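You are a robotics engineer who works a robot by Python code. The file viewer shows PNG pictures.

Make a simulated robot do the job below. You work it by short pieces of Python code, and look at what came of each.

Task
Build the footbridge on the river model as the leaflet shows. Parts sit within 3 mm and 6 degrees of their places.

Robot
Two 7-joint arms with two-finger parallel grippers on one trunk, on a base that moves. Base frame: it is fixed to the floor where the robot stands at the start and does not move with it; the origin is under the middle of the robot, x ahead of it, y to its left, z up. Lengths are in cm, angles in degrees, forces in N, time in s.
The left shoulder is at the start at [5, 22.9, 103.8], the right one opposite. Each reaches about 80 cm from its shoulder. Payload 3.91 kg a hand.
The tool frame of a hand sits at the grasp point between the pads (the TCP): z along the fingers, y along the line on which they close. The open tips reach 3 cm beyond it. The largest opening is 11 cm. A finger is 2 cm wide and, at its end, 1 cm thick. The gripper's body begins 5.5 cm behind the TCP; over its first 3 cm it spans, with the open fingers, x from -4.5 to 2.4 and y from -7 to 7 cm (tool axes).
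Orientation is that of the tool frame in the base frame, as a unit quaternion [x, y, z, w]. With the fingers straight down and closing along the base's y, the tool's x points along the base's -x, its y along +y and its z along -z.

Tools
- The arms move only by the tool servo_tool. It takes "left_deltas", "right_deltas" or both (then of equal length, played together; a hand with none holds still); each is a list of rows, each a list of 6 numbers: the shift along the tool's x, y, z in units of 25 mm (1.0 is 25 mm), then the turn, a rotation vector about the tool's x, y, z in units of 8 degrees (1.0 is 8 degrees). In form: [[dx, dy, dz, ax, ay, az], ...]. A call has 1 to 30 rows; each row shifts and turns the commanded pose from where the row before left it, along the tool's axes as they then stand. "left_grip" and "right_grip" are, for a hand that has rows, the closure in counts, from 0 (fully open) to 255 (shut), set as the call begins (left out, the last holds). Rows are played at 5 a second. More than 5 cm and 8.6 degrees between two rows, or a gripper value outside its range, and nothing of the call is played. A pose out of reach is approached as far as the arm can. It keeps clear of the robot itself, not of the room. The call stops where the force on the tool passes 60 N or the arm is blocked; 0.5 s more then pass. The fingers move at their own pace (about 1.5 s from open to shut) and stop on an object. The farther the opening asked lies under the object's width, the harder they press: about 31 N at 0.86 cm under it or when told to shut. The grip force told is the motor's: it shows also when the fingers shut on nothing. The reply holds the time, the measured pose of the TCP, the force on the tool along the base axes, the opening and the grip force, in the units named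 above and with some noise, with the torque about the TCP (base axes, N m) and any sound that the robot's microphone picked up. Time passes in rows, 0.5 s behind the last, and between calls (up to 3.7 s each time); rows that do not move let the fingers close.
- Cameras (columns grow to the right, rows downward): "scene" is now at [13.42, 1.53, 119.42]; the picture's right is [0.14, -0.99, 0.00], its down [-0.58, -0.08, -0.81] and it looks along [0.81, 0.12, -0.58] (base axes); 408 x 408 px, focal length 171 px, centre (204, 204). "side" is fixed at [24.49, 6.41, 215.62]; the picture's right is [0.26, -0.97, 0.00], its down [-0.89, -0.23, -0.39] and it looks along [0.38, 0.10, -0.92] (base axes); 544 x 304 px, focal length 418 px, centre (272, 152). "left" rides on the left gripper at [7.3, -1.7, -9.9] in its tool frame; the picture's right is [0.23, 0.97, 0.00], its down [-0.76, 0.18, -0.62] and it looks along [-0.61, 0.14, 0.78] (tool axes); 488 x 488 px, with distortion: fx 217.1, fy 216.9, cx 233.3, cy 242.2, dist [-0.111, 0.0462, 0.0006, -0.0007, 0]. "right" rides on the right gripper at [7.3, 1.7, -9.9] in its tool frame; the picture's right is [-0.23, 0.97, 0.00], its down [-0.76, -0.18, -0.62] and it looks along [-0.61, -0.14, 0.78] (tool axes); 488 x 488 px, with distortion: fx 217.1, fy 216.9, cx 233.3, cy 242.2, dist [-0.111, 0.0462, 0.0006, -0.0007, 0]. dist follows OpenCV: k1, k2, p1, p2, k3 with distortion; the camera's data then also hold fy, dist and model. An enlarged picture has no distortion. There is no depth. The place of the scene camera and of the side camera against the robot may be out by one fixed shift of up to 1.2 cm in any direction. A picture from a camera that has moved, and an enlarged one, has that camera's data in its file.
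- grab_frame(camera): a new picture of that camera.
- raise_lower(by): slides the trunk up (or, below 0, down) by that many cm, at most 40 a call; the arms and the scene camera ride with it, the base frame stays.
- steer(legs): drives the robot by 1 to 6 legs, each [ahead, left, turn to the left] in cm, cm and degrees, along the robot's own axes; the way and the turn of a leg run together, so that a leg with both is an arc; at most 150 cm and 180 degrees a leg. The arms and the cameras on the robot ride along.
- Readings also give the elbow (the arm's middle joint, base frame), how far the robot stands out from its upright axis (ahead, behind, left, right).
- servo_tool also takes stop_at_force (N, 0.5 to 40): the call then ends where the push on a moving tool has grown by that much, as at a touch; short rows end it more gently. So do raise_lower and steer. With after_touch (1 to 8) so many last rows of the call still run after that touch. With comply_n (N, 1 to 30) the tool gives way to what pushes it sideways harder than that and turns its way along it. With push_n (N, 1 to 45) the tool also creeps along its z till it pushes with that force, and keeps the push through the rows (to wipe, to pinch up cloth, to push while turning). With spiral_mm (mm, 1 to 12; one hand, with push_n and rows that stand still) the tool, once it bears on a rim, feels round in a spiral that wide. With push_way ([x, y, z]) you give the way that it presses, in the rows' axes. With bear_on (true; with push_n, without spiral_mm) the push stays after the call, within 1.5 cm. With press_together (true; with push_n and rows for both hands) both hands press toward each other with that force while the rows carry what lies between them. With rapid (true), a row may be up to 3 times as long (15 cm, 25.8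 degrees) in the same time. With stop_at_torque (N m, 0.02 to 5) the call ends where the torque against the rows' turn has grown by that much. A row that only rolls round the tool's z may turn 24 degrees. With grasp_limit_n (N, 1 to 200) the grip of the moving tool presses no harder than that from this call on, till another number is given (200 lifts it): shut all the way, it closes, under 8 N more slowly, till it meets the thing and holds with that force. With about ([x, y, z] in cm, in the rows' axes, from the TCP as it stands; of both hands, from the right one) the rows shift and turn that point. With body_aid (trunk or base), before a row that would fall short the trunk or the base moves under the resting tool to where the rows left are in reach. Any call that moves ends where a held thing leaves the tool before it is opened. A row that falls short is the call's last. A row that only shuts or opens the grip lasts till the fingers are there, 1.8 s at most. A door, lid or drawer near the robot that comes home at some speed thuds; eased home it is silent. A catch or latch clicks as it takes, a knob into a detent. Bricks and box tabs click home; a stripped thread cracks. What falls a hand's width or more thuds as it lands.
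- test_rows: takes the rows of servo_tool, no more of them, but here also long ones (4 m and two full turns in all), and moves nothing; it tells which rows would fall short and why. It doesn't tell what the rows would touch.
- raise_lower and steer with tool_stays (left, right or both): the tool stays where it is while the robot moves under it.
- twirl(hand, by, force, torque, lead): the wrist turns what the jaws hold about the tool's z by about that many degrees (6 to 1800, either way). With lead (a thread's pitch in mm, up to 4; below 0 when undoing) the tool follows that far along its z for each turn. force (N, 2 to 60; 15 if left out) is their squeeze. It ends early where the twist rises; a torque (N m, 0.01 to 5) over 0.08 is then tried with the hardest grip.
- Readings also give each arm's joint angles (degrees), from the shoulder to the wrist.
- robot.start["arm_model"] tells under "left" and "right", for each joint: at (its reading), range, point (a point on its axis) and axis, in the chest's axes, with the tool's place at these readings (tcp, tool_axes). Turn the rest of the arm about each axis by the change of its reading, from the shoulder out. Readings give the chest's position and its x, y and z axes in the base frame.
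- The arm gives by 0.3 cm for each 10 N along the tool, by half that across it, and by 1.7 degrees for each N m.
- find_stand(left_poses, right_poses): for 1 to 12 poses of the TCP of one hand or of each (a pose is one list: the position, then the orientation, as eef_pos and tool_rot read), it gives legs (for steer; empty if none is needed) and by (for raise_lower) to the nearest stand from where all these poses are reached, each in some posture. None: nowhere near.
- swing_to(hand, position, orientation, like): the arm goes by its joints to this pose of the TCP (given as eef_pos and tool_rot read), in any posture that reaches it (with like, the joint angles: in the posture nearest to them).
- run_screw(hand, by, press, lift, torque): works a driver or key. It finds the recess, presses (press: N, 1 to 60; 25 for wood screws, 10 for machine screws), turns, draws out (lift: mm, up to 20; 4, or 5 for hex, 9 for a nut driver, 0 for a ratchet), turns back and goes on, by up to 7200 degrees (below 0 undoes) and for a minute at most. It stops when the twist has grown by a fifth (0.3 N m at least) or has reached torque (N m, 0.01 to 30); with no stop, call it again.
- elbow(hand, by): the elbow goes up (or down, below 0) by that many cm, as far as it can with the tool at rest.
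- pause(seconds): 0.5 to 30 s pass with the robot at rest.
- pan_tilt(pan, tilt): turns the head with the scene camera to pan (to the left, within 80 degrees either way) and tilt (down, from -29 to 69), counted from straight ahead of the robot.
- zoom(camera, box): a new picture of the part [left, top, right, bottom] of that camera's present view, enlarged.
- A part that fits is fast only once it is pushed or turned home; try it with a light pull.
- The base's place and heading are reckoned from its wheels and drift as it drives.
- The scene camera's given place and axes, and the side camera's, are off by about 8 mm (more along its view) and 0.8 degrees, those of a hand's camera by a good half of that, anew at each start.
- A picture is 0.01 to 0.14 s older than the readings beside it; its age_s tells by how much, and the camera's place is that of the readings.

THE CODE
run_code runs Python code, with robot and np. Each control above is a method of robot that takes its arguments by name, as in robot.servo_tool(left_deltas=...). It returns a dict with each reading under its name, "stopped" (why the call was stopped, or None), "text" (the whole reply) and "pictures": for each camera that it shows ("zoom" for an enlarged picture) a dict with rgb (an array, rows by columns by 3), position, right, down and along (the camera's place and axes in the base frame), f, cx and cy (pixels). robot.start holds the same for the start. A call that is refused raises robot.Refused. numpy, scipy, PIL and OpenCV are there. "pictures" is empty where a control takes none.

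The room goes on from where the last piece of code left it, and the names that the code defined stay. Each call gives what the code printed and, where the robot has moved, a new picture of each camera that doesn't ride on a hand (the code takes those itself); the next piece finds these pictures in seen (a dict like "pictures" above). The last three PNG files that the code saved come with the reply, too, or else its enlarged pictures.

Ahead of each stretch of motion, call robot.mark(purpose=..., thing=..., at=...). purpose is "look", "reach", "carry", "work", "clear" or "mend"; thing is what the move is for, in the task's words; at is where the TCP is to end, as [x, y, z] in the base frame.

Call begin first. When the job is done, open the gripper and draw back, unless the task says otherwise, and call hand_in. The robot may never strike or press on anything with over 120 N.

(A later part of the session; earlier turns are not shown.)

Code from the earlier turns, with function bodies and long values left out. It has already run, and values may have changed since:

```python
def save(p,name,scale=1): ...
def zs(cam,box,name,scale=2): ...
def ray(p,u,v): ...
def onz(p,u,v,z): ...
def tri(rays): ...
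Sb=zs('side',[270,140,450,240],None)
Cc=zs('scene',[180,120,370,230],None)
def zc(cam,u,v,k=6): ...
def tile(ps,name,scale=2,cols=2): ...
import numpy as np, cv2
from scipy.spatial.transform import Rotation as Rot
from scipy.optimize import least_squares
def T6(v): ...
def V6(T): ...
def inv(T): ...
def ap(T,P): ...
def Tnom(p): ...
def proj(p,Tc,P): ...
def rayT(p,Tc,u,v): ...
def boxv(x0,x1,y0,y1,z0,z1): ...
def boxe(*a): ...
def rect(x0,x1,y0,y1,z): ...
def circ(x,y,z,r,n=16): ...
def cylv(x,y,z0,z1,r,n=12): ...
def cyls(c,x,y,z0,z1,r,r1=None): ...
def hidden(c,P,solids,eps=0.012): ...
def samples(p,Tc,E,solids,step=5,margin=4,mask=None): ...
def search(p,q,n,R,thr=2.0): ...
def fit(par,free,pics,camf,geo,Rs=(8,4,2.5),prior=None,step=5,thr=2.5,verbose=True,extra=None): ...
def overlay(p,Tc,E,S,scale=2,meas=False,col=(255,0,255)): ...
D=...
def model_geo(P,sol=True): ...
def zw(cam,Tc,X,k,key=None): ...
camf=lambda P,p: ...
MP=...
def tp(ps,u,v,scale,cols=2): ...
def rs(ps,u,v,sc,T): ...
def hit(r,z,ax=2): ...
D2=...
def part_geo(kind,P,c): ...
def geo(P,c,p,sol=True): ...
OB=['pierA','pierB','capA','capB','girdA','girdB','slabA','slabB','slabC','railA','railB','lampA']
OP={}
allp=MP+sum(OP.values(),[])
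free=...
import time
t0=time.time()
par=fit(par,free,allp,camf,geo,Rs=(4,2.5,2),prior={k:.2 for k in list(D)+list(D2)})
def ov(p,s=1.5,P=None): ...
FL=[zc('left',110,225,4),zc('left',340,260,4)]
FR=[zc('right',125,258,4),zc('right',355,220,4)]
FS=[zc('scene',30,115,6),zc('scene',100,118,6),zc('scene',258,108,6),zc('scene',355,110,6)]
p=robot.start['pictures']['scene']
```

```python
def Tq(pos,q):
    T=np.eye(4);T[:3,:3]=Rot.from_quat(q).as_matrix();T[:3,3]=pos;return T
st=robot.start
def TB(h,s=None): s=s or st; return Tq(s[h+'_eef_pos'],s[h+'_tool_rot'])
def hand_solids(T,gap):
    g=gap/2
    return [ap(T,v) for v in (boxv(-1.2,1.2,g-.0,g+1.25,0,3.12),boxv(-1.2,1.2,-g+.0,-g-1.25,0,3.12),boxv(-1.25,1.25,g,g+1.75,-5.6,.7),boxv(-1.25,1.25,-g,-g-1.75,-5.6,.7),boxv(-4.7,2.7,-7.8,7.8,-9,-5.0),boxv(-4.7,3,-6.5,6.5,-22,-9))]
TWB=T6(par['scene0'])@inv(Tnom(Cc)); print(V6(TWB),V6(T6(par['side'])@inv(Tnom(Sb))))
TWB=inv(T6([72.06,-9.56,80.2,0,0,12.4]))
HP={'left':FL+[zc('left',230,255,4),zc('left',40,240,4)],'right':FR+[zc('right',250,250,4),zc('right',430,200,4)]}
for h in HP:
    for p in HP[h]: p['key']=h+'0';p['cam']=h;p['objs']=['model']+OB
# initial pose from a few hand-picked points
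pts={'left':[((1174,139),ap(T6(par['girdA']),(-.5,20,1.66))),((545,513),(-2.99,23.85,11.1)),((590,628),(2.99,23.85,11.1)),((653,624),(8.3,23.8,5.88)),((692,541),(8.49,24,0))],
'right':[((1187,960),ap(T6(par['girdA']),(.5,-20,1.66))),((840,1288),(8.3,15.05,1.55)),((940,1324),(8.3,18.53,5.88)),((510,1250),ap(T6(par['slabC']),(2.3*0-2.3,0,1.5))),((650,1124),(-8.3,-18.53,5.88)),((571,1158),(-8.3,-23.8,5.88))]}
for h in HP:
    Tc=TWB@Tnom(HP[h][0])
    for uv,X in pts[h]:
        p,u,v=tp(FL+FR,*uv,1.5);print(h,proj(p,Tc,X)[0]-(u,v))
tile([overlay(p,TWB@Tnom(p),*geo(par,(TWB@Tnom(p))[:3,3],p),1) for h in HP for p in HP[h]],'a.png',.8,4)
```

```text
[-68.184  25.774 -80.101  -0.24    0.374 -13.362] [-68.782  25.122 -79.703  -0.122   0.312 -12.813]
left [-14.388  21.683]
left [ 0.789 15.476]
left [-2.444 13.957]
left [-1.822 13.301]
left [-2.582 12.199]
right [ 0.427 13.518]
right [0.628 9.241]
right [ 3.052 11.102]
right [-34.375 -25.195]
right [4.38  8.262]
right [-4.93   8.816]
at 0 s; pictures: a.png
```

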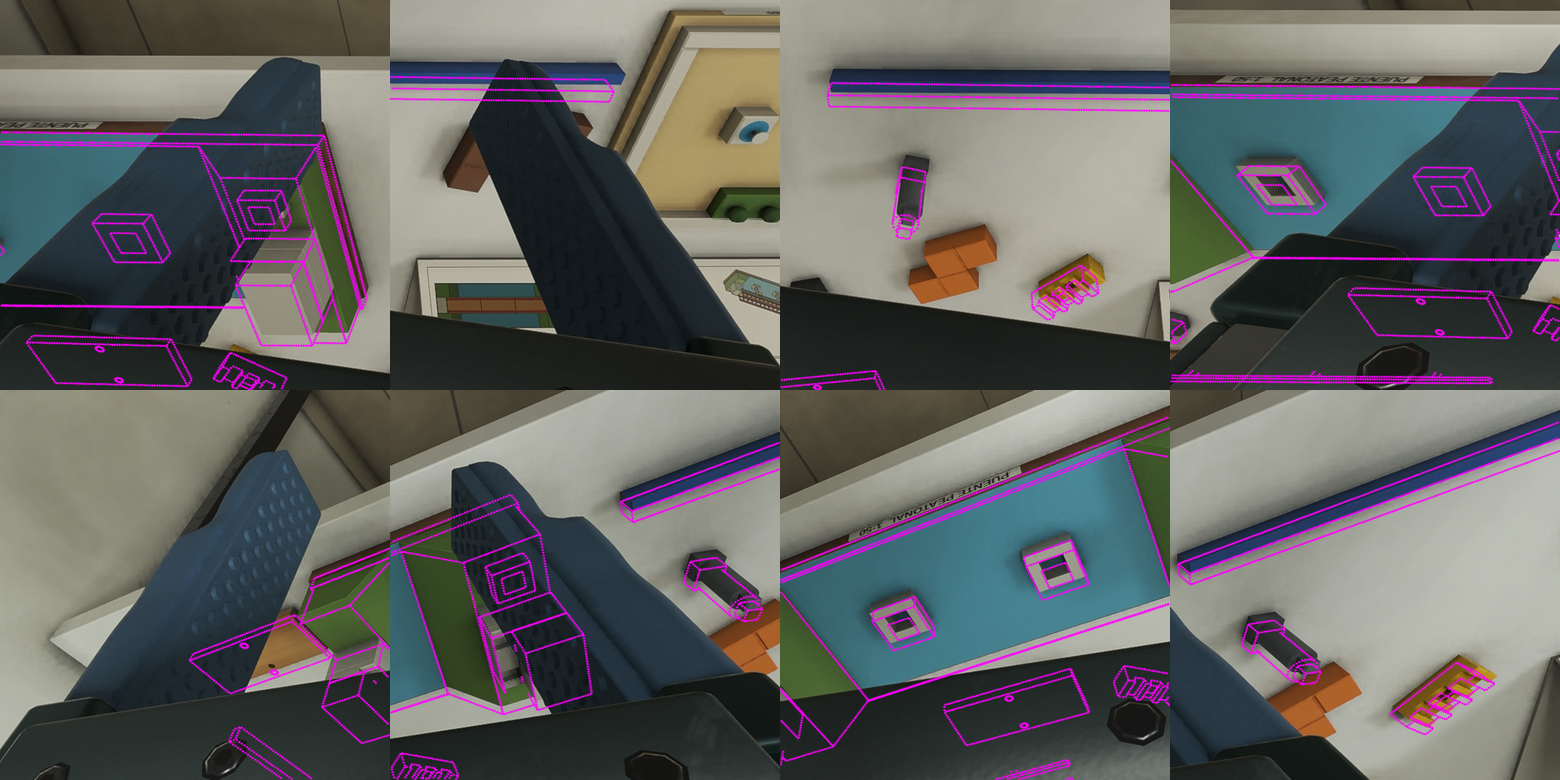

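```python
def geo(P,c,p,sol=True):
    E=[];S=[]
    for n in p['objs']:
        if n=='model': e,s=model_geo(P)
        else:
            T=T6(P[n]);e,s=part_geo(n[:-1],P,ap(inv(T),c));e=ap(T,e);s=[ap(T,v) for v in s] if sol else []
        E.append(e);S+=s
    if sol: S=S+p.get('occ',[])
    return np.concatenate(E),S
def nomcam(h):
    s=1 if h=='left' else -1
    T=inv(TB(h))@Tnom(HP[h][0]); T[:3,3]=[7.35,-1.7*s,-9.93]; return T
fc={'left':[((601,122),(1,-1)),((604,268),(-1,-1)),((949,110),(1,1)),((881,232),(-1,1))],'right':[((539,846),(1,-1)),((603,966),(-1,-1)),((848,881),(1,1)),((847,1027),(-1,1))]}
fs={'left':[((360,568),(1,1)),((452,540),(-1,1)),((955,569),(1,-1))],'right':[((287,1187),(1,1)),((767,1199),(1,-1)),((708,1165),(-1,-1))]}
pts['right'].pop(3)
TC={}
for h in HP:
    N=nomcam(h)
    def rf(x):
        o=[]
        for uv,(a,b) in fc[h]:
            p,u,v=tp(FL+FR,*uv,1.5);o+=list(proj(p,N@T6(x),[a*.97,b*5.53,3])[0]-(u,v))
        return np.r_[o,x[:3]/.3,x[3:]/.3]
    s=least_squares(rf,np.zeros(6));TC[h]=N@T6(s.x);print(h,s.x,s.fun[:8])
    T0=TWB@Tnom(HP[h][0])
    def rf(x):
        o=[]
        for uv,X in pts[h]:
            p,u,v=tp(FL+FR,*uv,1.5);o+=list(proj(p,T0@T6(x),X)[0]-(u,v))
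        return np.r_[o,x[:3]/1,x[3:]/.5]
    s=least_squares(rf,np.zeros(6));par[h+'0']=V6(T0@T6(s.x))
    for it in range(2):
        for p in HP[h]: p['occ']=hand_solids(T6(par[h+'0'])@inv(TC[h]),11)
        par=fit(par,[h+'0'],HP[h],camf,geo,Rs=(8,4,2.5) if it==0 else (3,2))
    Tt=T6(par[h+'0'])@inv(TC[h]);print(par[h+'0'],fit.sd,'TWB',V6(Tt@inv(TB(h))))
    for uv,ab in fs[h]:
        uv2=[a for a,b in fc[h] if b==ab][0]
        X,e=tri([rs(FS,*uv,1.5,T6(par['scene0'])),rs(FL+FR,*uv2,1.5,T6(par[h+'0']))]);print(ab,ap(inv(Tt),X),np.round(e,3))
# table front edge
for u,v in ((5,812),(800,837),(1620,863)): print(hit(rayT(Sb,T6(par['side']),u/3,v/3),0))
```

```text
left [ 0.009 -0.168  0.603 -0.228 -0.189 -0.051] [ 0.211 -2.561  0.556  2.856 -0.006 -0.987 -0.855  0.968]
n,med|r|: [(181, 0.47), (106, 0.11), (287, 0.15), (159, 0.34)]
n,med|r|: [(319, 0.35), (123, 0.15), (341, 0.21), (289, 0.23)]
[-30.916  42.935  43.275 141.262   0.136  90.069] {'left00': 0.07, 'left01': 0.024, 'left02': 0.056, 'left03': 0.098, 'left04': 0.023, 'left05': 0.016} TWB [-67.541  25.48  -79.8    -0.002   0.021 -12.943]
(1, 1) [0.84  5.707 3.262] [0.025 0.025]
(-1, 1) [-1.114  5.727  3.3  ] [0.03 0.03]
(1, -1) [ 0.815 -5.6    3.251] [0.019 0.019]
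right [ 0.044  0.036  0.056 -0.078  0.093 -0.098] [-0.573 -0.538  0.897  0.6   -0.127 -0.578 -0.109  0.619]
n,med|r|: [(157, 0.09), (245, 0.26), (272, 0.05)]
n,med|r|: [(100, 0.29), (266, 0.09), (432, 0.21), (368, 0.06)]
[-35.722  11.845  45.889 142.082  -0.088  64.552] {'right00': 0.078, 'right01': 0.067, 'right02': 0.073, 'right03': 0.108, 'right04': 0.059, 'right05': 0.038} TWB [-68.866  25.08  -79.059   0.128   0.651 -12.395]
(1, 1) [0.64  5.777 3.593] [0.069 0.069]
(1, -1) [ 0.646 -5.684  3.545] [0.146 0.146]
(-1, -1) [-1.326 -5.689  3.522] [0.146 0.146]
[-12.498  27.528   0.   ]
[-12.42   -1.114   0.   ]
[-12.347 -30.51    0.   ]
at 0 s; pictures: none, as the robot has not moved
```

```python
NC={h:nomcam(h) for h in HP}
par.update(WB=[-67.5,25.5,-80,0,0,-12.9],dleft=np.zeros(6),dright=np.zeros(6),nleft=np.zeros(6),nright=np.zeros(6),fx=.97,fy=5.6)
par={k:(np.array(v,float) if np.ndim(v) else v) for k,v in par.items()}
def ex(P):
    o=[]
    for h in HP:
        Tt=T6(P['WB'])@TB(h)@T6(P['n'+h]);Tc=Tt@NC[h]@T6(P['d'+h])
        o+=list(V6(inv(Tc)@T6(P[h+'0']))/.005)
        for uv,(a,b) in fc[h]:
            p,u,v=tp(FL+FR,*uv,1.5);o+=list((proj(p,Tc,ap(Tt,[a*P['fx'],b*P['fy'],3]))[0]-(u,v))/2)
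        for uv,(a,b) in fs[h]:
            p,u,v=tp(FS,*uv,1.5);o+=list((proj(p,T6(P['scene0']),ap(Tt,[a*P['fx'],b*P['fy'],3]))[0]-(u,v))/2)
    return np.array(o)
pr={'dleft':.6,'dright':.6,'nleft':[.08]*3+[.15]*3,'nright':[.08]*3+[.15]*3,'fx':.1,'fy':.1}
par=fit(par,['left0','right0',('WB',[0,1,2,5]),'dleft','dright','nleft','nright','fx','fy'],HP['left']+HP['right'],camf,geo,Rs=(3,2,2,2),prior=pr,extra=ex)
for k in ('WB','dleft','dright','nleft','nright','fx','fy','left0','right0'):print(k,par[k])
print(ex(par).round(1))
TWB=T6(par['WB']);TC={h:NC[h]@T6(par['d'+h]) for h in HP}
DS=inv(TWB@Tnom(Cc))@T6(par['scene0']);print('scene delta',V6(DS))
R0=np.diag([-1.,1,-1])
def pose(x,y,z,yaw=0,pitch=0,roll=0):
    T=np.eye(4);T[:3,:3]=Rot.from_euler('ZYX',[yaw,-pitch,roll],degrees=True).as_matrix()@R0;T[:3,3]=x,y,z;return T
def pq(TW): T=inv(TWB)@TW; return [float(a) for a in np.r_[T[:3,3],Rot.from_matrix(T[:3,:3]).as_quat()]]
for X in (20,30,36,42,48):
    r=robot.find_stand(left_poses=[pq(pose(X,25.7,3.4,10))]);print(X,r['text'])
```

```text
n,med|r|: [(382, 0.36), (142, 0.17), (438, 0.23), (355, 0.27), (129, 0.22), (320, 0.17), (517, 0.19), (470, 0.21)]
WB [-67.53   25.19  -80.036   0.      0.    -12.748]
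dleft [ 0.041 -0.221  0.444 -0.5   -0.276  0.021]
dright [ 0.104  0.125 -0.103  0.143 -0.077 -0.259]
nleft [ 0.012  0.084  0.02  -0.063 -0.019  0.063]
nright [-0.012 -0.085 -0.02   0.029  0.006 -0.05 ]
fx 0.9540150802314915
fy 5.59722158242243
left0 [-31.15   42.891  43.119 140.937   0.104  90.09 ]
right0 [-35.8    12.318  45.518 141.64    0.152  64.271]
[ 0.2 -0.1  0.   0.   0.1  0.  -0.7 -0.  -0.3  1.2 -0.4  0.1 -0.2 -0.2 -0.1  0.6 -0.6 -0.  -0.9  0.9  0.   0.1 -0.  -0.   0.  -0.  -0.1 -0.2 -0.1 -0.6 -0.1
  0.4  0.  -0.2 -0.4  0.1 -0.4 -0.5 -0.  -0.1]
scene delta [-0.761  0.047  0.213 -0.405  0.605  0.207]
20 legs: [[37.5, 0.0, 0.0]]
by: 0.0
30 legs: [[37.5, 0.0, 0.0], [0.0, 0.0, -15.0]]
by: 0.0
36 legs: [[30.0, 15.0, 0.0], [0.0, 0.0, -60.0]]
by: 0.0
42 legs: [[30.0, 15.0, 0.0], [0.0, 0.0, -60.0]]
by: 0.0
48 legs: None
by: None
at 0 s; pictures: scene, side
```

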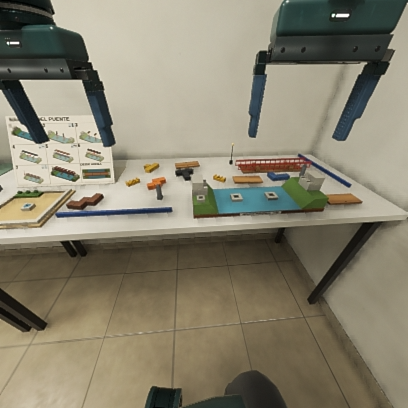

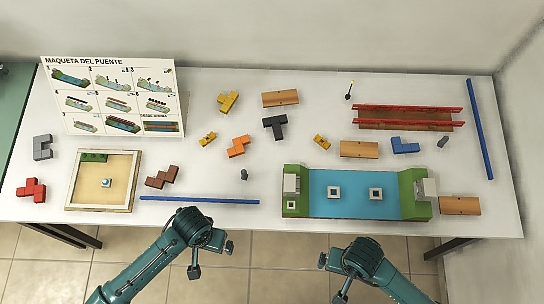

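```python
def stand_of(legs):
    T=TWB@T6([*st['robot x, y, heading'][:2],0,0,0,st['robot x, y, heading'][2]])
    for l in legs: T=T@T6([l[0],l[1],0,0,0,l[2]])
    v=V6(T);return v[[0,1,5]]
for h,X,Y in [('left',32,25),('left',34,25),('left',33,45),('left',33,10),('left',35,0),('right',30,-20),('right',32.3,-20),('right',35,-20),('right',33,0),('right',35,15),('right',27,-46),('right',38,1)]:
    r=robot.find_stand(**{h+'_poses':[pq(pose(X,Y,4,0))]});print(h,X,Y,r['legs'],r['by'],stand_of(r['legs']) if r['legs'] else None)
for X in (28,31,33,35,37):
    r=robot.find_stand(left_poses=[pq(pose(X,25,4,0))],right_poses=[pq(pose(X,-20,4,0))]);print('both',X,r['legs'],r['by'],stand_of(r['legs']) if r['legs'] else None)
AM=robot.start['arm_model']
def fk(h,q,pts=False):
    m=AM[h];T=np.eye(4);P=[];A=[]
    for i in range(7):
        a=np.array(m['axis'][i]);a=a/np.linalg.norm(a);p=np.array(m['point'][i]);P.append(ap(T,p));A.append(T[:3,:3]@a)
        R=cv2.Rodrigues(a*np.radians(q[i]-m['at'][i]))[0];M=np.eye(4);M[:3,:3]=R;M[:3,3]=p-R@p;T=T@M
    E=np.eye(4);E[:3,:3]=np.array(m['tool_axes']).T;E[:3,3]=m['tcp']
    return (T@E,np.array(P),np.array(A)) if pts else T@E
for h in AM:
    P=np.array(AM[h]['point']);print(np.linalg.norm(P[3]-P[1]),np.linalg.norm(P[5]-P[3]),np.linalg.norm(P[5]-AM[h]['tcp']))
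save(robot.start['pictures']['scene'],'a.png',.1)
```

```text
left 32 25 [[37.5, 0.0, 0.0], [0.0, 0.0, -15.0]] 0.0 [-30.911  17.29  -27.648]
left 34 25 [[37.5, -7.5, 0.0], [0.0, 0.0, -30.0]] -10.0 [-32.553   9.972 -42.648]
left 33 45 [[30.0, 15.0, 0.0], [0.0, 0.0, -30.0]] 0.0 [-34.945  33.569 -42.648]
left 33 10 [[37.5, -15.0, 0.0], [0.0, 0.0, -30.0]] 0.0 [-34.195   2.654 -42.648]
left 35 0 [[37.5, -15.0, 0.0], [0.0, 0.0, -60.0]] 0.0 [-34.195   2.654 -72.648]
right 30 -20 [[45.0, -7.5, 0.0], [0.0, 0.0, 15.0]] 0.0 [-25.235   8.33    2.352]
right 32.3 -20 [[37.5, -15.0, 0.0], [0.0, 0.0, 60.0]] 0.0 [-34.195   2.654  47.352]
right 35 -20 [[37.5, -15.0, 0.0], [0.0, 0.0, 60.0]] 0.0 [-34.195   2.654  47.352]
right 33 0 [[37.5, 7.5, 0.0], [0.0, 0.0, 30.0]] 0.0 [-29.269  24.608  17.352]
right 35 15 [[30.0, 15.0, 0.0], [0.0, 0.0, 60.0]] 0.0 [-34.945  33.569  47.352]
right 27 -46 [[45.0, -30.0, 0.0], [0.0, 0.0, 30.0]] 0.0 [-30.162 -13.624  17.352]
right 38 1 [[37.5, -7.5, 0.0], [0.0, 0.0, 90.0]] 0.0 [-32.553   9.972  77.352]
both 28 [[45.0, -7.5, 0.0], [0.0, 0.0, 15.0]] 0.0 [-25.235   8.33    2.352]
both 31 [[45.0, -7.5, 0.0], [0.0, 0.0, 15.0]] 0.0 [-25.235   8.33    2.352]
both 33 [[45.0, -7.5, 0.0], [0.0, 0.0, 15.0]] 0.0 [-25.235   8.33    2.352]
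both 35 [[45.0, -7.5, 0.0], [0.0, 0.0, 15.0]] 0.0 [-25.235   8.33    2.352]
both 37 None None None
31.064239890909935 30.071097419282857 19.000002631578763
31.06417389856038 30.063208411611694 19.000005263157167
at 0 s; pictures: scene, side, a.png
```

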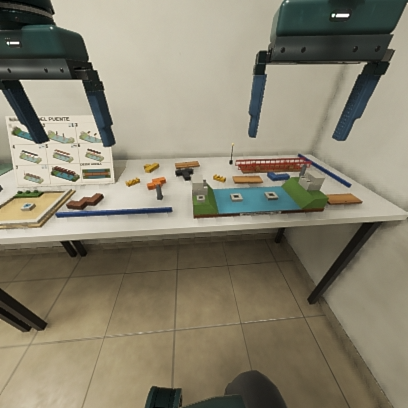

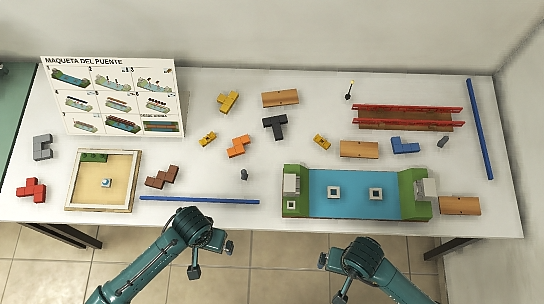

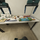

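```python
def ik(h,Tc,q0,w=0.02,mid=None):
    rg=np.array(AM[h]['range']);q0=np.clip(q0,rg[:,0]+1,rg[:,1]-1);m=rg.mean(1);hw=(rg[:,1]-rg[:,0])/2
    def r(q):
        T=fk(h,q);return np.r_[(T[:3,3]-Tc[:3,3])*10,cv2.Rodrigues(T[:3,:3]@Tc[:3,:3].T)[0].ravel()*300,(q-q0)*w*.1,((q-m)/hw)**5]
    s=least_squares(r,q0,bounds=(rg[:,0],rg[:,1]),max_nfev=60);return s.x,np.linalg.norm(s.fun[:6])/10
CH=T6([-25.5,6,23.65,0,0,0])
KL=[('pierA',(5.1,37,6),-15),('pierA',(5.1,37,6),-105),('sock+',(0,7,7.5),0),('sock+',(0,7,7.5),-90),('capA',(18.7,51,3.4),-47.5),('capA',(18.7,51,3.4),-137.5),('capA',(18.7,51,3.4),42.5),('cap+',(0,7,10.5),-90),('cap+',(0,7,10.5),90),('girdA',(-3.7,51.5,3.4),-90),('girdA',(-3.7,51.5,3.4),90),('g',(1.7,0,12),-90),('g',(1.7,0,12),90),('slabA',(36.2,25.8,3.5),-80),('slabA',(36.2,25.8,3.5),100),('s+',(0,13.3,13),-90),('s+',(0,13.3,13),90)]
KR=[('pierB',(19.7,-31.6,6),-26),('pierB',(19.7,-31.6,6),64),('sock-',(0,-7,7.5),0),('sock-',(0,-7,7.5),90),('capB',(19,10.4,3.4),50.5),('capB',(19,10.4,3.4),140.5),('capB',(19,10.4,3.4),-39.5),('cap-',(0,-7,10.5),90),('cap-',(0,-7,10.5),-90),('girdB',(26.9,-46.1,3.4),2.7),('g',(-1.7,0,12),90),('g',(-1.7,0,12),-90),('slabB',(16.5,-2.5,3.5),88.5),('slabB',(16.5,-2.5,3.5),-91.5),('slabC',(-2.7,-34.9,3.5),90),('slabC',(-2.7,-34.9,3.5),-90),('s-',(0,-13.3,13),90),('s-',(0,-13.3,13),-90),('railB',(32.3,-20,6),90),('railB',(32.3,-20,6),-90),('r',(-2.3,0,16),90),('r',(-2.3,0,16),-90)]
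for h,K,seeds in (('left',KL,[[100,35,-80*-1,90,60,90,0],[100,35,80,90,-120,-90,0]]),('right',KR,[[100,35,-80,90,-60,90,-100],[100,35,-80,90,120,-90,0]])):
    for n,x,y in K:
        o=[]
        for s in seeds:
            q,e=min((ik(h,inv(CH)@pose(*x,y),np.array(s[:6]+[a],float)) for a in (-100,0,100)),key=lambda t:round(t[1],2));o.append(f'{q.round().astype(int)} e={e:.1f}')
        print(h,n,y,*o,ap(CH,fk(h,q,True)[1][3]).round())
```

```text
left pierA -15 [146 -23 147 135  60  41  93] e=0.0 [ 146  -22  147  135 -120  -41  -87] e=0.0 [-3. 18. 47.]
left pierA -105 [146 -22 147 135  60  41   3] e=0.0 [ 147  -22  147  134 -125  -42 -172] e=1.0 [-3. 18. 47.]
left sock+ 0 [150 -23 147 144  68  62  98] e=25.1 [ 150  -23  147  144 -112  -62  -82] e=25.1 [-5. 18. 48.]
left sock+ -90 [150 -23 147 144  68  62   8] e=25.1 [ 150  -23  147  144 -112  -62 -172] e=25.1 [-5. 18. 48.]
left capA -47.5 [110 -11 118  93  69  67  60] e=0.0 [ 112  -10  119   93 -112  -65 -120] e=0.0 [ 9. 25. 34.]
left capA -137.5 [111 -10 119  93  68  66 -30] e=0.0 [ 101  -14  106   93 -101  -76  147] e=0.0 [10. 23. 29.]
left capA 42.5 [107 -12 113  93  73  71 148] e=0.0 [ 110  -11  117   93 -110  -67  -31] e=0.0 [ 9. 25. 33.]
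left cap+ -90 [158 -23 147 144  60  64  15] e=25.1 [ 158  -23  147  144 -120  -64 -165] e=25.1 [-8. 18. 50.]
left cap+ 90 [ 158  -23  147  144   60   64 -165] e=25.1 [ 158  -23  147  144 -120  -64   15] e=25.1 [-8. 18. 50.]
left girdA -90 [118  -5 111 133  79  59 -29] e=0.0 [ 155   17  128  133 -153  -21 -168] e=0.0 [-7. 39. 50.]
left girdA 90 [ 162   22  130  133    2   19 -146] e=0.0 [109  -8 105 133 -96 -68 -31] e=0.0 [ 9. 26. 33.]
left g -90 [159 -23 147 144  62  68  14] e=31.2 [ 159  -23  147  144 -118  -68 -166] e=31.2 [-9. 18. 50.]
left g 90 [ 159  -23  147  144   62   68 -166] e=31.2 [ 159  -23  147  144 -118  -68   14] e=31.2 [-9. 18. 50.]
left slabA -80 [106 -22 134  51  53  73  83] e=0.0 [ 105  -22  132   51 -125  -73  -98] e=0.0 [ 8. 18. 30.]
left slabA 100 [106 -22 134  51  53  72 -97] e=0.0 [ 105  -23  132   51 -125  -73   82] e=0.0 [ 8. 18. 30.]
left s+ -90 [166 -23 147 144  51  61  22] e=19.7 [ 166  -23  147  144 -129  -61 -158] e=19.7 [-12.  18.  51.]
left s+ 90 [ 166  -23  147  144   51   61 -158] e=19.7 [ 166  -23  147  144 -129  -61   22] e=19.7 [-12.  18.  51.]
right pierB -26 [ 101   68 -101   99  -86   88 -124] e=0.0 [ 92  68 -91  99  91 -92  56] e=0.0 [ -7. -45.  24.]
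right pierB 64 [ 104   68 -105   99  -85   87  146] e=0.0 [ 91  68 -89  99  91 -92 -34] e=0.0 [ -7. -45.  24.]
right sock- 0 [ 109   43 -101  143  -80   80  -82] e=0.0 [ 109   43 -101  143  100  -80   98] e=0.0 [  2. -37.  31.]
right sock- 90 [  98   44  -90  143  -82   89 -170] e=0.0 [ 109   43 -101  143  100  -80    8] e=0.0 [  2. -37.  31.]
right capB 50.5 [  95    6  -98   84  -84   83 -153] e=0.0 [ 93   6 -96  84  94 -85  27] e=0.0 [ 11. -18.  25.]
right capB 140.5 [  98    5 -103   84  -80   79  116] e=0.0 [ 95   6 -98  84  96 -83 -63] e=0.0 [ 10. -18.  26.]
right capB -39.5 [  97    6 -101   84  -82   80  -64] e=0.0 [  97    6 -101   84   98  -81  116] e=0.0 [ 10. -18.  27.]
right cap- 90 [  98   43  -82  142  -76   94 -170] e=0.0 [115  43 -99 142 108 -81   6] e=0.0 [  1. -37.  34.]
right cap- -90 [ 116   43 -100  142  -72   80    6] e=0.0 [  97   44  -82  142  104  -94 -170] e=0.0 [  3. -37.  27.]
right girdB 2.7 [ 108   55 -129   56  -68   77  172] e=0.0 [ 89  59 -90  56  90 -88  -6] e=0.0 [ -3. -43.  23.]
right g 90 [ 103   26  -83  137  -73   90 -159] e=0.0 [108  26 -87 136 109 -86  20] e=0.0 [  7. -29.  32.]
right g -90 [116  26 -94 137 -68  79  17] e=0.0 [ 103   26  -83  137  107  -90 -159] e=0.0 [  7. -29.  30.]
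right slabB 88.5 [ 116   23 -123  106  -71   63  163] e=0.0 [  97   30 -100  106   94  -82  -13] e=0.0 [  7. -31.  27.]
right slabB -91.5 [  99   30 -102  107  -85   80  -13] e=0.0 [ 117   23 -125  106  110  -62  163] e=0.0 [  6. -27.  36.]
right slabC 90 [ 61 114 -71 139 -88  76 116] e=0.0 [ 62 114 -71 139  92 -77 -64] e=0.0 [-30. -46.  29.]
right slabC -90 [ 57 115 -68 139 -87  74 -64] e=0.0 [ 70 113 -77 139  91 -80 116] e=0.0 [-30. -46.  28.]
right s- 90 [ 138   57 -118  144  -63   79  168] e=0.2 [ 122   60 -101  144  114  -88   -8] e=0.2 [ -6. -43.  33.]
right s- -90 [ 123   60 -101  144  -66   87   -8] e=0.2 [ 138   57 -117  144  117  -80  168] e=0.2 [ -8. -42.  37.]
right railB 90 [  99   36 -104   68  -80   85  120] e=0.0 [ 96  36 -99  68  97 -87 -59] e=0.0 [  6. -34.  26.]
right railB -90 [  98   36 -103   68  -81   85  -59] e=0.0 [  98   36 -101   68   98  -86  121] e=0.0 [  6. -34.  27.]
right r 90 [ 107   25  -77  134  -65   93 -158] e=0.0 [114  27 -83 134 118 -87  18] e=0.0 [  5. -29.  36.]
right r -90 [117  27 -86 135 -61  85  17] e=0.0 [ 106   25  -76  134  115  -94 -158] e=0.0 [  7. -28.  32.]
at 0 s; pictures: none, as the robot has not moved
```

```python
for h,K,seeds in (('left',KL,[[100,35,-85,90,95,-90,0]]),):
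    for n,x,y in K:
        o=[]
        for s in seeds:
            q,e=min((ik(h,inv(CH)@pose(*x,y),np.array(s[:6]+[a],float)) for a in (-100,0,100)),key=lambda t:round(t[1],2));o.append(f'{q.round().astype(int)} e={e:.1f}')
        print(h,n,y,*o,ap(CH,fk(h,q,True)[1][3]).round())
Ts=T6(par['side']);S0=robot.start['pictures']['side'];C0=robot.start['pictures']['scene'];Tc0=T6(par['scene0'])
print('leaflet TR',tri([rayT(S0,Ts,173.5,58.5),rayT(C0,Tc0,108,116)]),'BR',hit(rayT(S0,Ts,184.5,137),0),'BL',hit(rayT(S0,Ts,67,134.5),0),'TL',tri([rayT(S0,Ts,40.3,56),rayT(C0,Tc0,5.4,116.5)]))
p=zc('scene',350,270,2.5);q=zc('side',490,120,2.5);tile([p,q],'a.png',1.5);WP=[p,q]
```

```text
left pierA -15 [ 97  83 -94 135  93 -91  37] e=0.0 [-15.  59.  24.]
left pierA -105 [ 92  83 -89 135  92 -92 -53] e=0.0 [-15.  59.  24.]
left sock+ 0 [ 117   14 -104  128  107  -69  108] e=0.0 [ 7. 34. 37.]
left sock+ -90 [108  15 -98 128 102 -77  21] e=0.0 [ 8. 35. 33.]
left capA -47.5 [ 88  75 -90  93  89 -88 -30] e=0.0 [-10.  58.  23.]
left capA -137.5 [  91   75  -93   93   90  -88 -120] e=0.0 [-10.  58.  24.]
left capA 42.5 [ 89  75 -91  93  90 -88  60] e=0.0 [-10.  58.  23.]
left cap+ -90 [111  16 -94 128 107 -79  19] e=0.0 [ 8. 36. 34.]
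left cap+ 90 [ 102   16  -87  127  103  -88 -159] e=0.0 [ 9. 36. 30.]
left girdA -90 [ 93 118 -95 133  87 -89 -75] e=0.0 [-33.  57.  23.]
left girdA 90 [ 91 118 -94 133  88 -89 105] e=0.0 [-33.  57.  23.]
left g -90 [111   4 -92 113 109 -81  17] e=0.0 [ 8. 29. 35.]
left g 90 [ 103    4  -86  113  104  -89 -161] e=0.0 [10. 29. 31.]
left slabA -80 [ 88  22 -87  51  87 -90 -51] e=0.0 [ 9. 39. 22.]
left slabA 100 [ 89  22 -91  51  91 -88 129] e=0.0 [ 9. 39. 23.]
left s+ -90 [114  30 -92 135 112 -83  13] e=0.0 [ 5. 43. 35.]
left s+ 90 [ 102   30  -81  135  108  -93 -163] e=0.0 [ 7. 43. 30.]
leaflet TR (array([34.78 , 59.774, 26.061]), [0.06616744902285332, 0.06616744902283951]) BR [19.681 59.518  0.   ] BL [ 19.21  101.783   0.   ] TL (array([ 34.029, 101.598,  26.411]), [0.022493314438069872, 0.02249331443808511])
at 0 s; pictures: a.png
```

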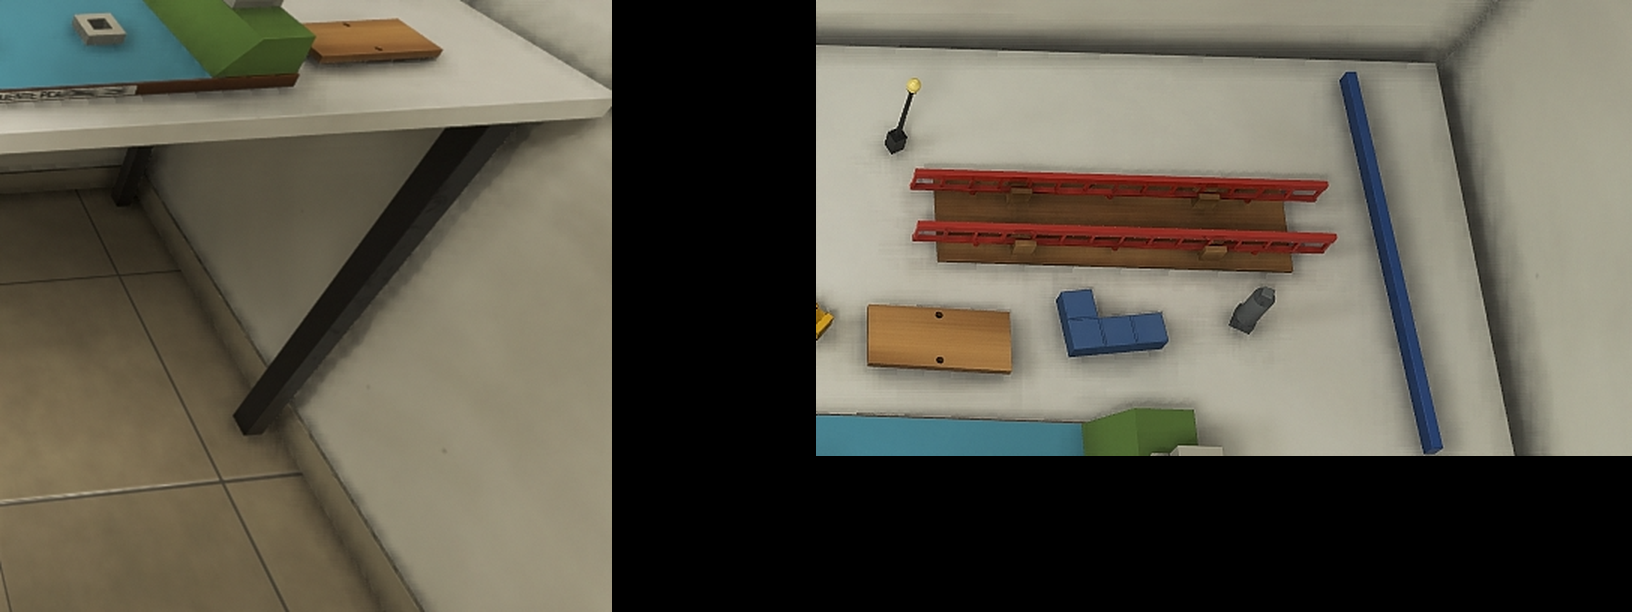

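```python
print([hit(rayT(WP[0],Tc0,u/1.5,v/1.5),-80.04) for u,v in ((302,474),(182,270),(245,437),(265,435))])
def virt(TW,stand):
    T=T6([0,0,80.04,0,0,0])@inv(T6([stand[0],stand[1],0,0,0,stand[2]]))@TW
    return [float(a) for a in np.r_[T[:3,3],Rot.from_matrix(T[:3,:3]).as_quat()]]
KL2=[('pierA',(5.1,37,6),-105),('sock+',(0,7,7.5),-90),('sock+',(0,7,7.5),0),('sock+hi',(0,7,20),-90),('capA',(18.7,51,3.4),-137.5),('girdA',(-3.7,51.5,3.4),-90),('g',(1.7,0,12),-90),('g',(-1.7,0,12),-90),('slabA',(36.2,25.8,3.5),-80),('slabAhi',(36.2,25.8,10),-80),('s+',(0,13.3,13),-90)]
KR2=[('pierB',(19.7,-31.6,6),-116),('sock-',(0,-7,7.5),-90),('sock-',(0,-7,7.5),0),('capB',(19,10.4,3.4),-39.5),('girdB',(26.9,-46.1,3.4),-177.3),('g',(-1.7,0,12),-90),('slabC',(-2.7,-34.9,3.5),-90),('s-',(0,-13.3,13.2),-90),('railB',(32.3,-20,6),-90),('r',(-2.3,0,16),-90)]
for sd in ((-26,6,0),):
  for h,K in (('left',KL2),('right',KR2)):
    for n,x,y in K:
        r=robot.find_stand(**{h+'_poses':[virt(pose(*x,y),sd)]});print(sd,h,n,y,r['legs'],r['by'])
save(robot.start['pictures']['scene'],'a.png',.1)
```

```text
[array([-14.834, -56.012, -80.04 ]), array([ 25.333, -56.374, -80.04 ]), array([ -8.455, -49.905, -80.04 ]), array([ -8.447, -53.604, -80.04 ])]
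(-26, 6, 0) left pierA -105 [] 0.0
(-26, 6, 0) left sock+ -90 [] 0.0
(-26, 6, 0) left sock+ 0 [] 0.0
(-26, 6, 0) left sock+hi -90 [] 0.0
(-26, 6, 0) left capA -137.5 [] 0.0
(-26, 6, 0) left girdA -90 [] 0.0
(-26, 6, 0) left g -90 [] 0.0
(-26, 6, 0) left g -90 [] 0.0
(-26, 6, 0) left slabA -80 [[15.0, 0.0, 0.0]] 0.0
(-26, 6, 0) left slabAhi -80 [[15.0, 0.0, 0.0]] 0.0
(-26, 6, 0) left s+ -90 [] 0.0
(-26, 6, 0) right pierB -116 [] 0.0
(-26, 6, 0) right sock- -90 [] 0.0
(-26, 6, 0) right sock- 0 [] 0.0
(-26, 6, 0) right capB -39.5 [] 0.0
(-26, 6, 0) right girdB -177.3 [[7.5, -7.5, 0.0]] 0.0
(-26, 6, 0) right g -90 [] 0.0
(-26, 6, 0) right slabC -90 [] 0.0
(-26, 6, 0) right s- -90 [] 0.0
(-26, 6, 0) right railB -90 [[7.5, 0.0, 0.0]] 0.0
(-26, 6, 0) right r -90 [] 0.0
at 0 s; pictures: scene, side, a.png
```

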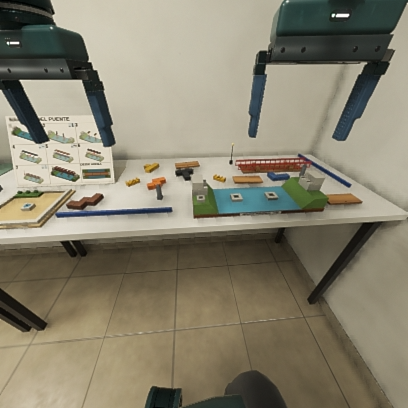

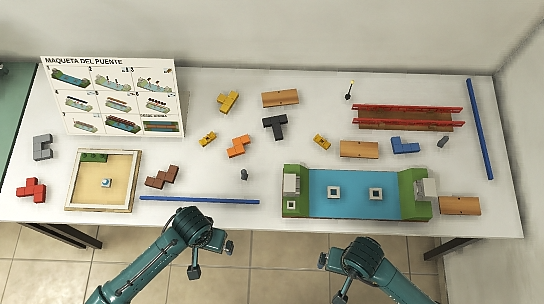

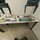

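```python
def rows_of(T0,Ts_):
    o=[]
    for T in Ts_:
        d=inv(T0)@T;o.append([float(a) for a in np.r_[d[:3,3]/2.5,Rot.from_matrix(d[:3,:3]).as_rotvec(degrees=True)/8]]);T0=T
    return o
def vT(TW,sd): a=virt(TW,sd);return Tq(a[:3],a[3:])
sd=(-26,6,0)
for n,x,y in [('railB',(32.3,-20,6),-90),('girdB',(26.9,-46.1,3.4),-177.3),('57.3',(36.2,-20,3.5),-80),('59',(38,-20,3.5),-80),('s-',(0,-13.3,13.2),-90),('sock-',(0,-7,7),-90),('slabC',(-2.7,-34.9,3.5),-90)]:
    r=robot.test_rows(right_deltas=rows_of(TB('right'),[vT(pose(x[0],x[1],x[2]+8,y),sd),vT(pose(*x,y),sd)]));print(n,r['text'])
```

```text
railB every row is in reach
girdB every row is in reach
57.3 every row is in reach
59 every row is in reach
s- every row is in reach
sock- every row is in reach
slabC every row is in reach
at 0 s; pictures: scene, side
```

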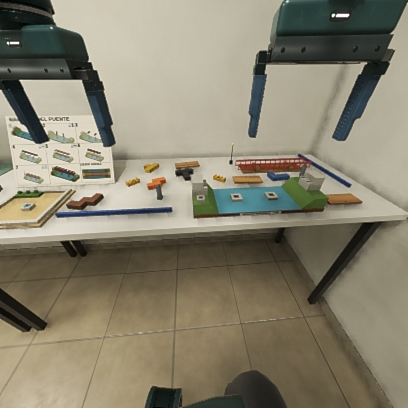

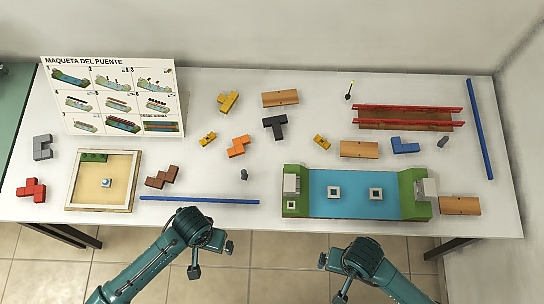

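```python
def Bp(X): return [round(float(a),1) for a in ap(inv(TWB),np.asarray(X,float)[:3])]
robot.mark(purpose='reach',thing='first pier',at=Bp([5.1,37,6]))
st=robot.steer(legs=[[43.0,-14.5,12.75]]);print(st['text'])
if not st['stopped']:
    st=robot.pan_tilt(pan=-10,tilt=60);print(st['stopped'],st['head pan, tilt'])
```

```text
t: 3.0
left_eef_pos: [76.79, 24.6, 113.67]
left_tool_rot: [-0.107, 0.994, 0.001, 0.0]
left_ft_force: [0.5, -0.3, -0.6]
left_wrist_torque: [0.0, -0.02, -0.03]
left_finger_gap: 11.01
left_gripper_force: 0.0
left_joint angles: [-15.8, 140.4, 39.7, 93.6, 139.3, -97.7, 32.4]
left_elbow: [48.64, 33.4, 127.27]
right_eef_pos: [86.32, -8.3, 115.36]
right_tool_rot: [-0.108, 0.994, 0.0, 0.0]
right_ft_force: [0.8, 0.6, -0.2]
right_wrist_torque: [-0.02, 0.0, 0.04]
right_finger_gap: 11.0
right_gripper_force: 0.0
right_joint angles: [124.0, 19.7, -80.3, 78.4, -60.1, 115.2, -111.6]
right_elbow: [80.22, -34.29, 121.06]
trunk travel left (down, up): [-25.8, 24.5]
robot x, y, heading: [44.74, -10.01, 12.5]
stands out: [45.5, 29.5, 49.1, 38.2]
chest position: [44.7, -10.0, 103.65]
chest axes: [[0.9765, 0.2155, -0.0002], [-0.2155, 0.9765, 0.0], [0.0002, 0.0, 1.0]]
head pan, tilt: [8.3, 35.6]
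None [-10.0, 60.0]
at 4 s; pictures: scene, side
```

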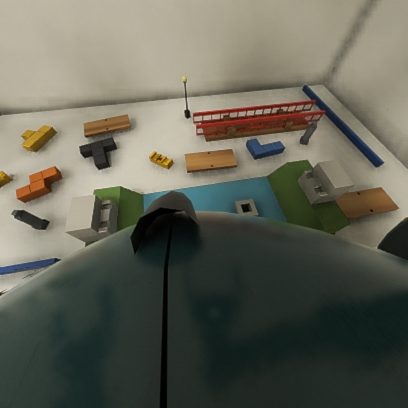

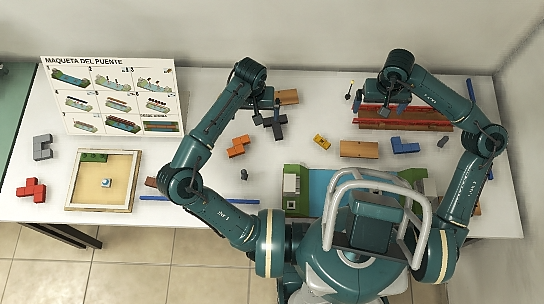

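```python
BASE={'side':dict(f=417.6,cx=272,cy=152),'scene':dict(f=170.75,cx=204,cy=204)}
def hproj(Tc,X):
    Q=ap(inv(Tc),X);x,y=Q[0]/Q[2],Q[1]/Q[2];r2=x*x+y*y;k=1-.111*r2+.0462*r2*r2
    return np.array([233.3+217.1*x*k,242.2+216.9*y*k]),Q[2]
def zw(cam,Tc,X,k,key=None,objs=None):
    q=proj(BASE[cam],Tc,X)[0] if cam in BASE else hproj(Tc,X)[0]
    p=zc(cam,q[0],q[1],k);p['cam']=cam;p['key']=key or cam;p['objs']=objs or ['model']+OB;return p
def TW(h): return TWB@TB(h)
def chestW():
    T=np.eye(4);T[:3,:3]=np.array(st['chest axes']).T;T[:3,3]=st['chest position'];return TWB@T
_S=np.array([(x,y,z) for x in (-1,0,1) for y in (-1,0,1) for z in (-1,0,1) if (x,y,z)!=(0,0,0)],float);_S/=np.linalg.norm(_S,axis=1,keepdims=True)
def arm_solids(h,T=None,own=False):
    T=TW(h) if T is None else T
    S=hand_solids(T,st[h+'_finger_gap'])
    if own: return S
    P=ap(chestW(),fk(h,st[h+'_joint angles'],True)[1])
    for a,b,r in ((P[1],P[3],7),(P[3],P[5],6.5),(P[5],P[6],6)): S.append(np.r_[a+r*_S,b+r*_S])
    S.append(ap(T,boxv(2,11,-5,5,-16,-7)))
    return S
def bodymask(p):
    # pixels of the scene camera that the chest covers, from the last full picture
    h,w=p['rgb'].shape[:2];v,u=np.mgrid[:h,:w]
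    U=((u+.5-p['cx'])/p['f']*170.75+204).astype(int).clip(0,407);V=((v+.5-p['cy'])/p['f']*170.75+204).astype(int).clip(0,407)
    return BM[V,U]
BM=np.zeros((408,408),np.uint8)
cv2.fillPoly(BM,[np.array([(0,285),(50,262),(100,238),(132,223),(146,203),(165,190),(180,189),(192,197),(197,209),(250,213),(300,222),(345,235),(378,246),(384,230),(408,214),(408,408),(0,408)])],1);BM=BM>0
C1=seen['scene'];Tc=TWB@Tnom(C1)@DS;par['scene']=V6(Tc)
occ=arm_solids('left')+arm_solids('right')
SP=[zw('scene',Tc,X,3) for X in ([15,25,3],[15,-25,3])]
for p in SP:p['occ']=occ;p['_mask']=bodymask(p)
par=fit(par,['scene'],SP,camf,geo,Rs=(12,8,4,2.5))
Tc=T6(par['scene']);SP=[zw('scene',Tc,X,5) for X in ([2,21,8],[2,-22,8],[18,3,1],[28,-32,3],[36,26,1])]
for p in SP:p['occ']=occ;p['_mask']=bodymask(p)
par=fit(par,['scene'],SP,camf,geo,Rs=(4,2.5,2));print(par['scene'],fit.sd)
Tn=T6(par['scene'])@inv(DS)@inv(Tnom(C1));print(V6(TWB),V6(Tn))
v=V6(Tn);print('chest',V6(Tn@inv(TWB)@chestW()))
hp=[robot.grab_frame(camera=h)['pictures'][h] for h in ('left','right')]
tile([ov(SP[0],1.2),ov(SP[1],1.2)]+hp,'a.png',1,2)
```

```text
n,med|r|: [(489, 0.31), (1274, 0.19)]
n,med|r|: [(368, 0.47), (460, 0.28), (762, 0.19), (979, 0.16), (208, 0.14)]
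[ -15.362    5.43    35.099 -150.418   -0.46  -100.593] {'scene0': 0.005, 'scene1': 0.007, 'scene2': 0.005, 'scene3': 0.006, 'scene4': 0.006, 'scene5': 0.006}
[-67.53   25.19  -80.036   0.      0.    -12.748] [-67.658  25.449 -80.144  -0.037  -0.005 -12.525]
chest [-26.165   6.057  23.517  -0.037   0.003  -0.074]
at 4 s; pictures: a.png
```

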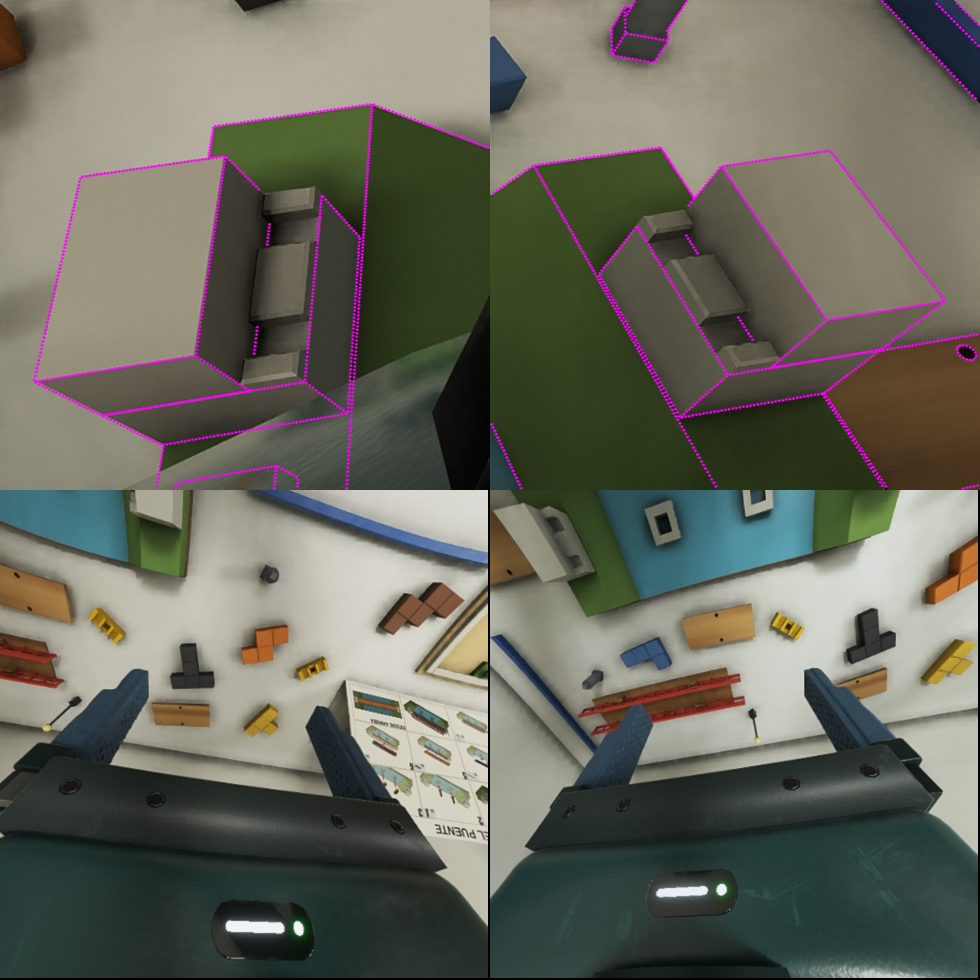

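```python
Tch=Tn@inv(TWB)@chestW();v=V6(Tch);v[3:5]=0
TWB=T6(v)@inv(inv(TWB)@chestW());v=V6(TWB);v[3:5]=0;TWB=T6(v)
LOG=[];CMD={};HELD={'left':None,'right':None};TM={}
def hpics(h,k=2.2,cs=((111,150),(244,150),(377,150)),objs=None):
    ps=[]
    for u,v in cs:
        p=zc(h,u,v,k);p['cam']=h;p['key']=h;p['objs']=objs or ['model']+[o for o in OB if o not in HELD.values()];ps.append(p)
    return ps
def other(h): return 'left' if h=='right' else 'right'
def held_solids(h,T):
    if not HELD[h]: return []
    To=T@GR[h];return [ap(To,(v-v.mean(0))*1.06+v.mean(0)) for v in part_geo(HELD[h][:-1],par,np.array([9.,9,9]))[1]]
GR={}
def loc(h,ps=None,Rs=(8,4,2.5,2),T0=None,verbose=True):
    global par
    ps=ps or hpics(h);T=TW(h) if T0 is None else T0
    par[h]=V6(T@TC[h]);occ=hand_solids(T,st[h+'_finger_gap'])+held_solids(h,T)+arm_solids(other(h))
    for p in ps:p['occ']=occ
    par=fit(par,[h],ps,camf,geo,Rs=Rs,prior={h:.3},verbose=verbose)
    TM[h]=T6(par[h])@inv(TC[h]);LOG.append(dict(h=h,TB=TB(h),nom=Tnom(ps[0]).copy(),cam=T6(par[h]),q=st[h+'_joint angles'],cmd=CMD.get(h),ps=ps,held=HELD[h]))
    if verbose: print(h,'tool',PV(TM[h]),'read',PV(TW(h)),'sd',list(fit.sd.values()))
    return ps
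F0=np.diag([-1.,1,-1,1])
def PV(T): return V6(T@F0)
HP1={h:loc(h) for h in ('left','right')}
for h in HP1: print(h,V6(inv(TB(h))@Tnom(HP1[h][0])),V6(inv(TB(h,robot.start))@Tnom(HP[h][0])))
allp2=allp+SP+HP1['left']+HP1['right']+HP['left']+HP['right']
old=dict(par)
par=fit(par,free+['scene','left','right','left0','right0'],allp2,camf,geo,Rs=(2.5,2),prior={k:.2 for k in list(D)+list(D2)})
print({k:round(float(par[k]),3) for k in list(D)+list(D2)})
for k in ['side','scene','left','right','left0','right0']+OB: print(k,par[k],par[k]-old[k])
save(hp[0],'a.png',.1)
```

```text
n,med|r|: [(1059, 0.18), (452, 0.28), (311, 0.2)]
left tool [12.476 32.941 33.638  0.065  0.039 -0.003] read [12.665 32.874 33.547  0.114 -0.012 -0.123] sd [0.032, 0.019, 0.016, 0.043, 0.021, 0.008]
n,med|r|: [(1212, 0.17), (1045, 0.17), (306, 0.23)]
right tool [14.707 -1.311 35.384 -0.021  0.088 -0.014] read [14.841 -1.322 35.237  0.     0.    -0.123] sd [0.022, 0.015, 0.009, 0.027, 0.018, 0.008]
left [  7.158  -1.58   -9.805 -38.58   -0.049  76.795] [  7.373  -1.525  -9.875 -38.642   0.015  77.025]
right [  7.374   1.622  -9.98  -38.581  -0.054 103.175] [  7.48    1.68   -9.895 -38.614   0.125 103.186]
n,med|r|: [(959, 0.25), (747, 0.21), (833, 0.23), (585, 0.14), (618, 0.23), (117, 0.2), (117, 0.14), (126, 0.17), (94, 0.18), (275, 0.16), (183, 0.25), (276, 0.16), (163, 0.3), (240, 0.15), (199, 0.15), (245, 0.12), (207, 0.14), (165, 0.1), (172, 0.3), (163, 0.1), (187, 0.28), (271, 0.12), (168, 0.12), (285, 0.17), (201, 0.13), (311, 0.17), (219, 0.12), (932, 0.15), (529, 0.16), (901, 0.15), (466, 0.18), (909, 0.14), (480, 0.15), (913, 0.14), (543, 0.17), (96, 0.13), (93, 0.2), (371, 0.28), (460, 0.19), (761, 0.18), (978, 0.16), (210, 0.11), (1060, 0.18), (451, 0.25), (311, 0.16), (1215, 0.15), (1046, 0.16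), (303, 0.22), (377, 0.28), (143, 0.16), (441, 0.16), (358, 0.25), (124, 0.2), (301, 0.11), (495, 0.17), (457, 0.15)]
{'bx': 8.484, 'by': 23.992, 'bz': 1.462, 'wx': 8.307, 'wy': 15.045, 'wz': 1.554, 'ky0': 18.522, 'ky1': 23.776, 'kz': 5.889, 'ax': 2.991, 'ay0': 18.63, 'ay1': 20.08, 'ay2': 23.812, 'az0': 8.539, 'az1': 11.108, 'so': 2.003, 'si': 1.028, 'sz': 2.822, 'sy': 7.0, 'lx': -5.986, 'ly': 21.2, 'lo': 1.306, 'li': 0.731, 'lz': 7.119, 'g0': 1.05, 'g1': 2.3, 'rz': 9.23, 'pb': 0.998, 'ph': 1.318, 'pr': 0.997, 'pz': 5.514, 'pg': 0.505, 'pt': 6.511, 'cx_': 2.998, 'cy_': 1.202, 'ch': 1.325, 'ct': 1.846, 'ci': 0.531, 'c0': 0.603, 'c1': 1.147, 'c2': 2.256, 'gl': 19.996, 'gw': 0.498, 'gh': 1.655, 'dx': 2.998, 'dy': 6.612, 'dz0': 0.604, 'dz1': 1.499, 'hx': 2.299, 'hr': 0.334, 'rl': 19.587, 'rw': 0.296, 'rb': 0.337, 'rt0': 2.199, 'rt1': 3.149, 'rp': 13.346, 'rpl': 0.8, 'rpr': 0.283, 'mb': 0.697, 'mh': 2.309, 'mr0': 0.279, 'mr1': 0.199, 'mz': 10.4, 'tx0': -13.0, 'tx1': 49.4, 'ty0': -55.0}
side [ -42.218   26.074  135.789 -157.161   -0.014  -88.035] [ 0.015 -0.055  0.023 -0.007  0.024  0.004]
scene [ -15.368    5.413   35.101 -150.419   -0.445 -100.579] [-0.005 -0.017  0.002 -0.     0.015  0.014]
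left [  5.241  31.288  43.1   140.897   0.099 102.774] [ 0.016 -0.005  0.013  0.015 -0.015 -0.008]
right [  7.424   0.477  45.48  141.609   0.122  76.955] [-0.006 -0.01  -0.002 -0.002 -0.015  0.001]
left0 [-31.187  42.878  43.106 140.893   0.093  90.097] [-0.037 -0.013 -0.013 -0.045 -0.011  0.007]
right0 [-35.742  12.307  45.571 141.719   0.177  64.276] [ 0.058 -0.012  0.054  0.079  0.025  0.005]
pierA [  5.141  37.045   0.      0.      0.    -14.846] [ 0.007  0.009  0.     0.     0.    -0.011]
pierB [ 19.706 -31.573   0.      0.      0.    -25.844] [ 0.     0.008  0.     0.     0.    -0.059]
capA [ 18.669  50.969   0.      0.      0.    -47.453] [0.007 0.01  0.    0.    0.    0.01 ]
capB [19.001 10.393  0.     0.     0.    50.519] [ 0.006  0.004  0.     0.     0.    -0.007]
girdA [-3.65  51.533  0.     0.     0.    -0.256] [ 0.003  0.011  0.     0.     0.    -0.   ]
girdB [ 26.93  -46.116   0.      0.      0.     92.691] [-0.004  0.014  0.     0.     0.     0.004]
slabA [36.183 25.757  0.     0.     0.     9.975] [-0.     0.001  0.     0.     0.    -0.009]
slabB [16.444 -2.537  0.     0.     0.    -1.522] [-0.006  0.005  0.     0.     0.     0.007]
slabC [ -2.736 -34.88    0.      0.      0.      0.213] [-0.005  0.008  0.     0.     0.    -0.002]
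railA [ 26.704 -19.998   1.437   0.     -0.087  -0.004] [-0.004  0.007  0.001  0.    -0.024 -0.008]
railB [ 32.302 -19.996   1.437   0.     -0.089  -0.003] [-0.003  0.006 -0.003  0.    -0.03  -0.008]
lampA [37.617  0.716  0.     0.     0.    29.111] [-0.002  0.006  0.     0.     0.    -0.109]
at 4 s; pictures: a.png
```

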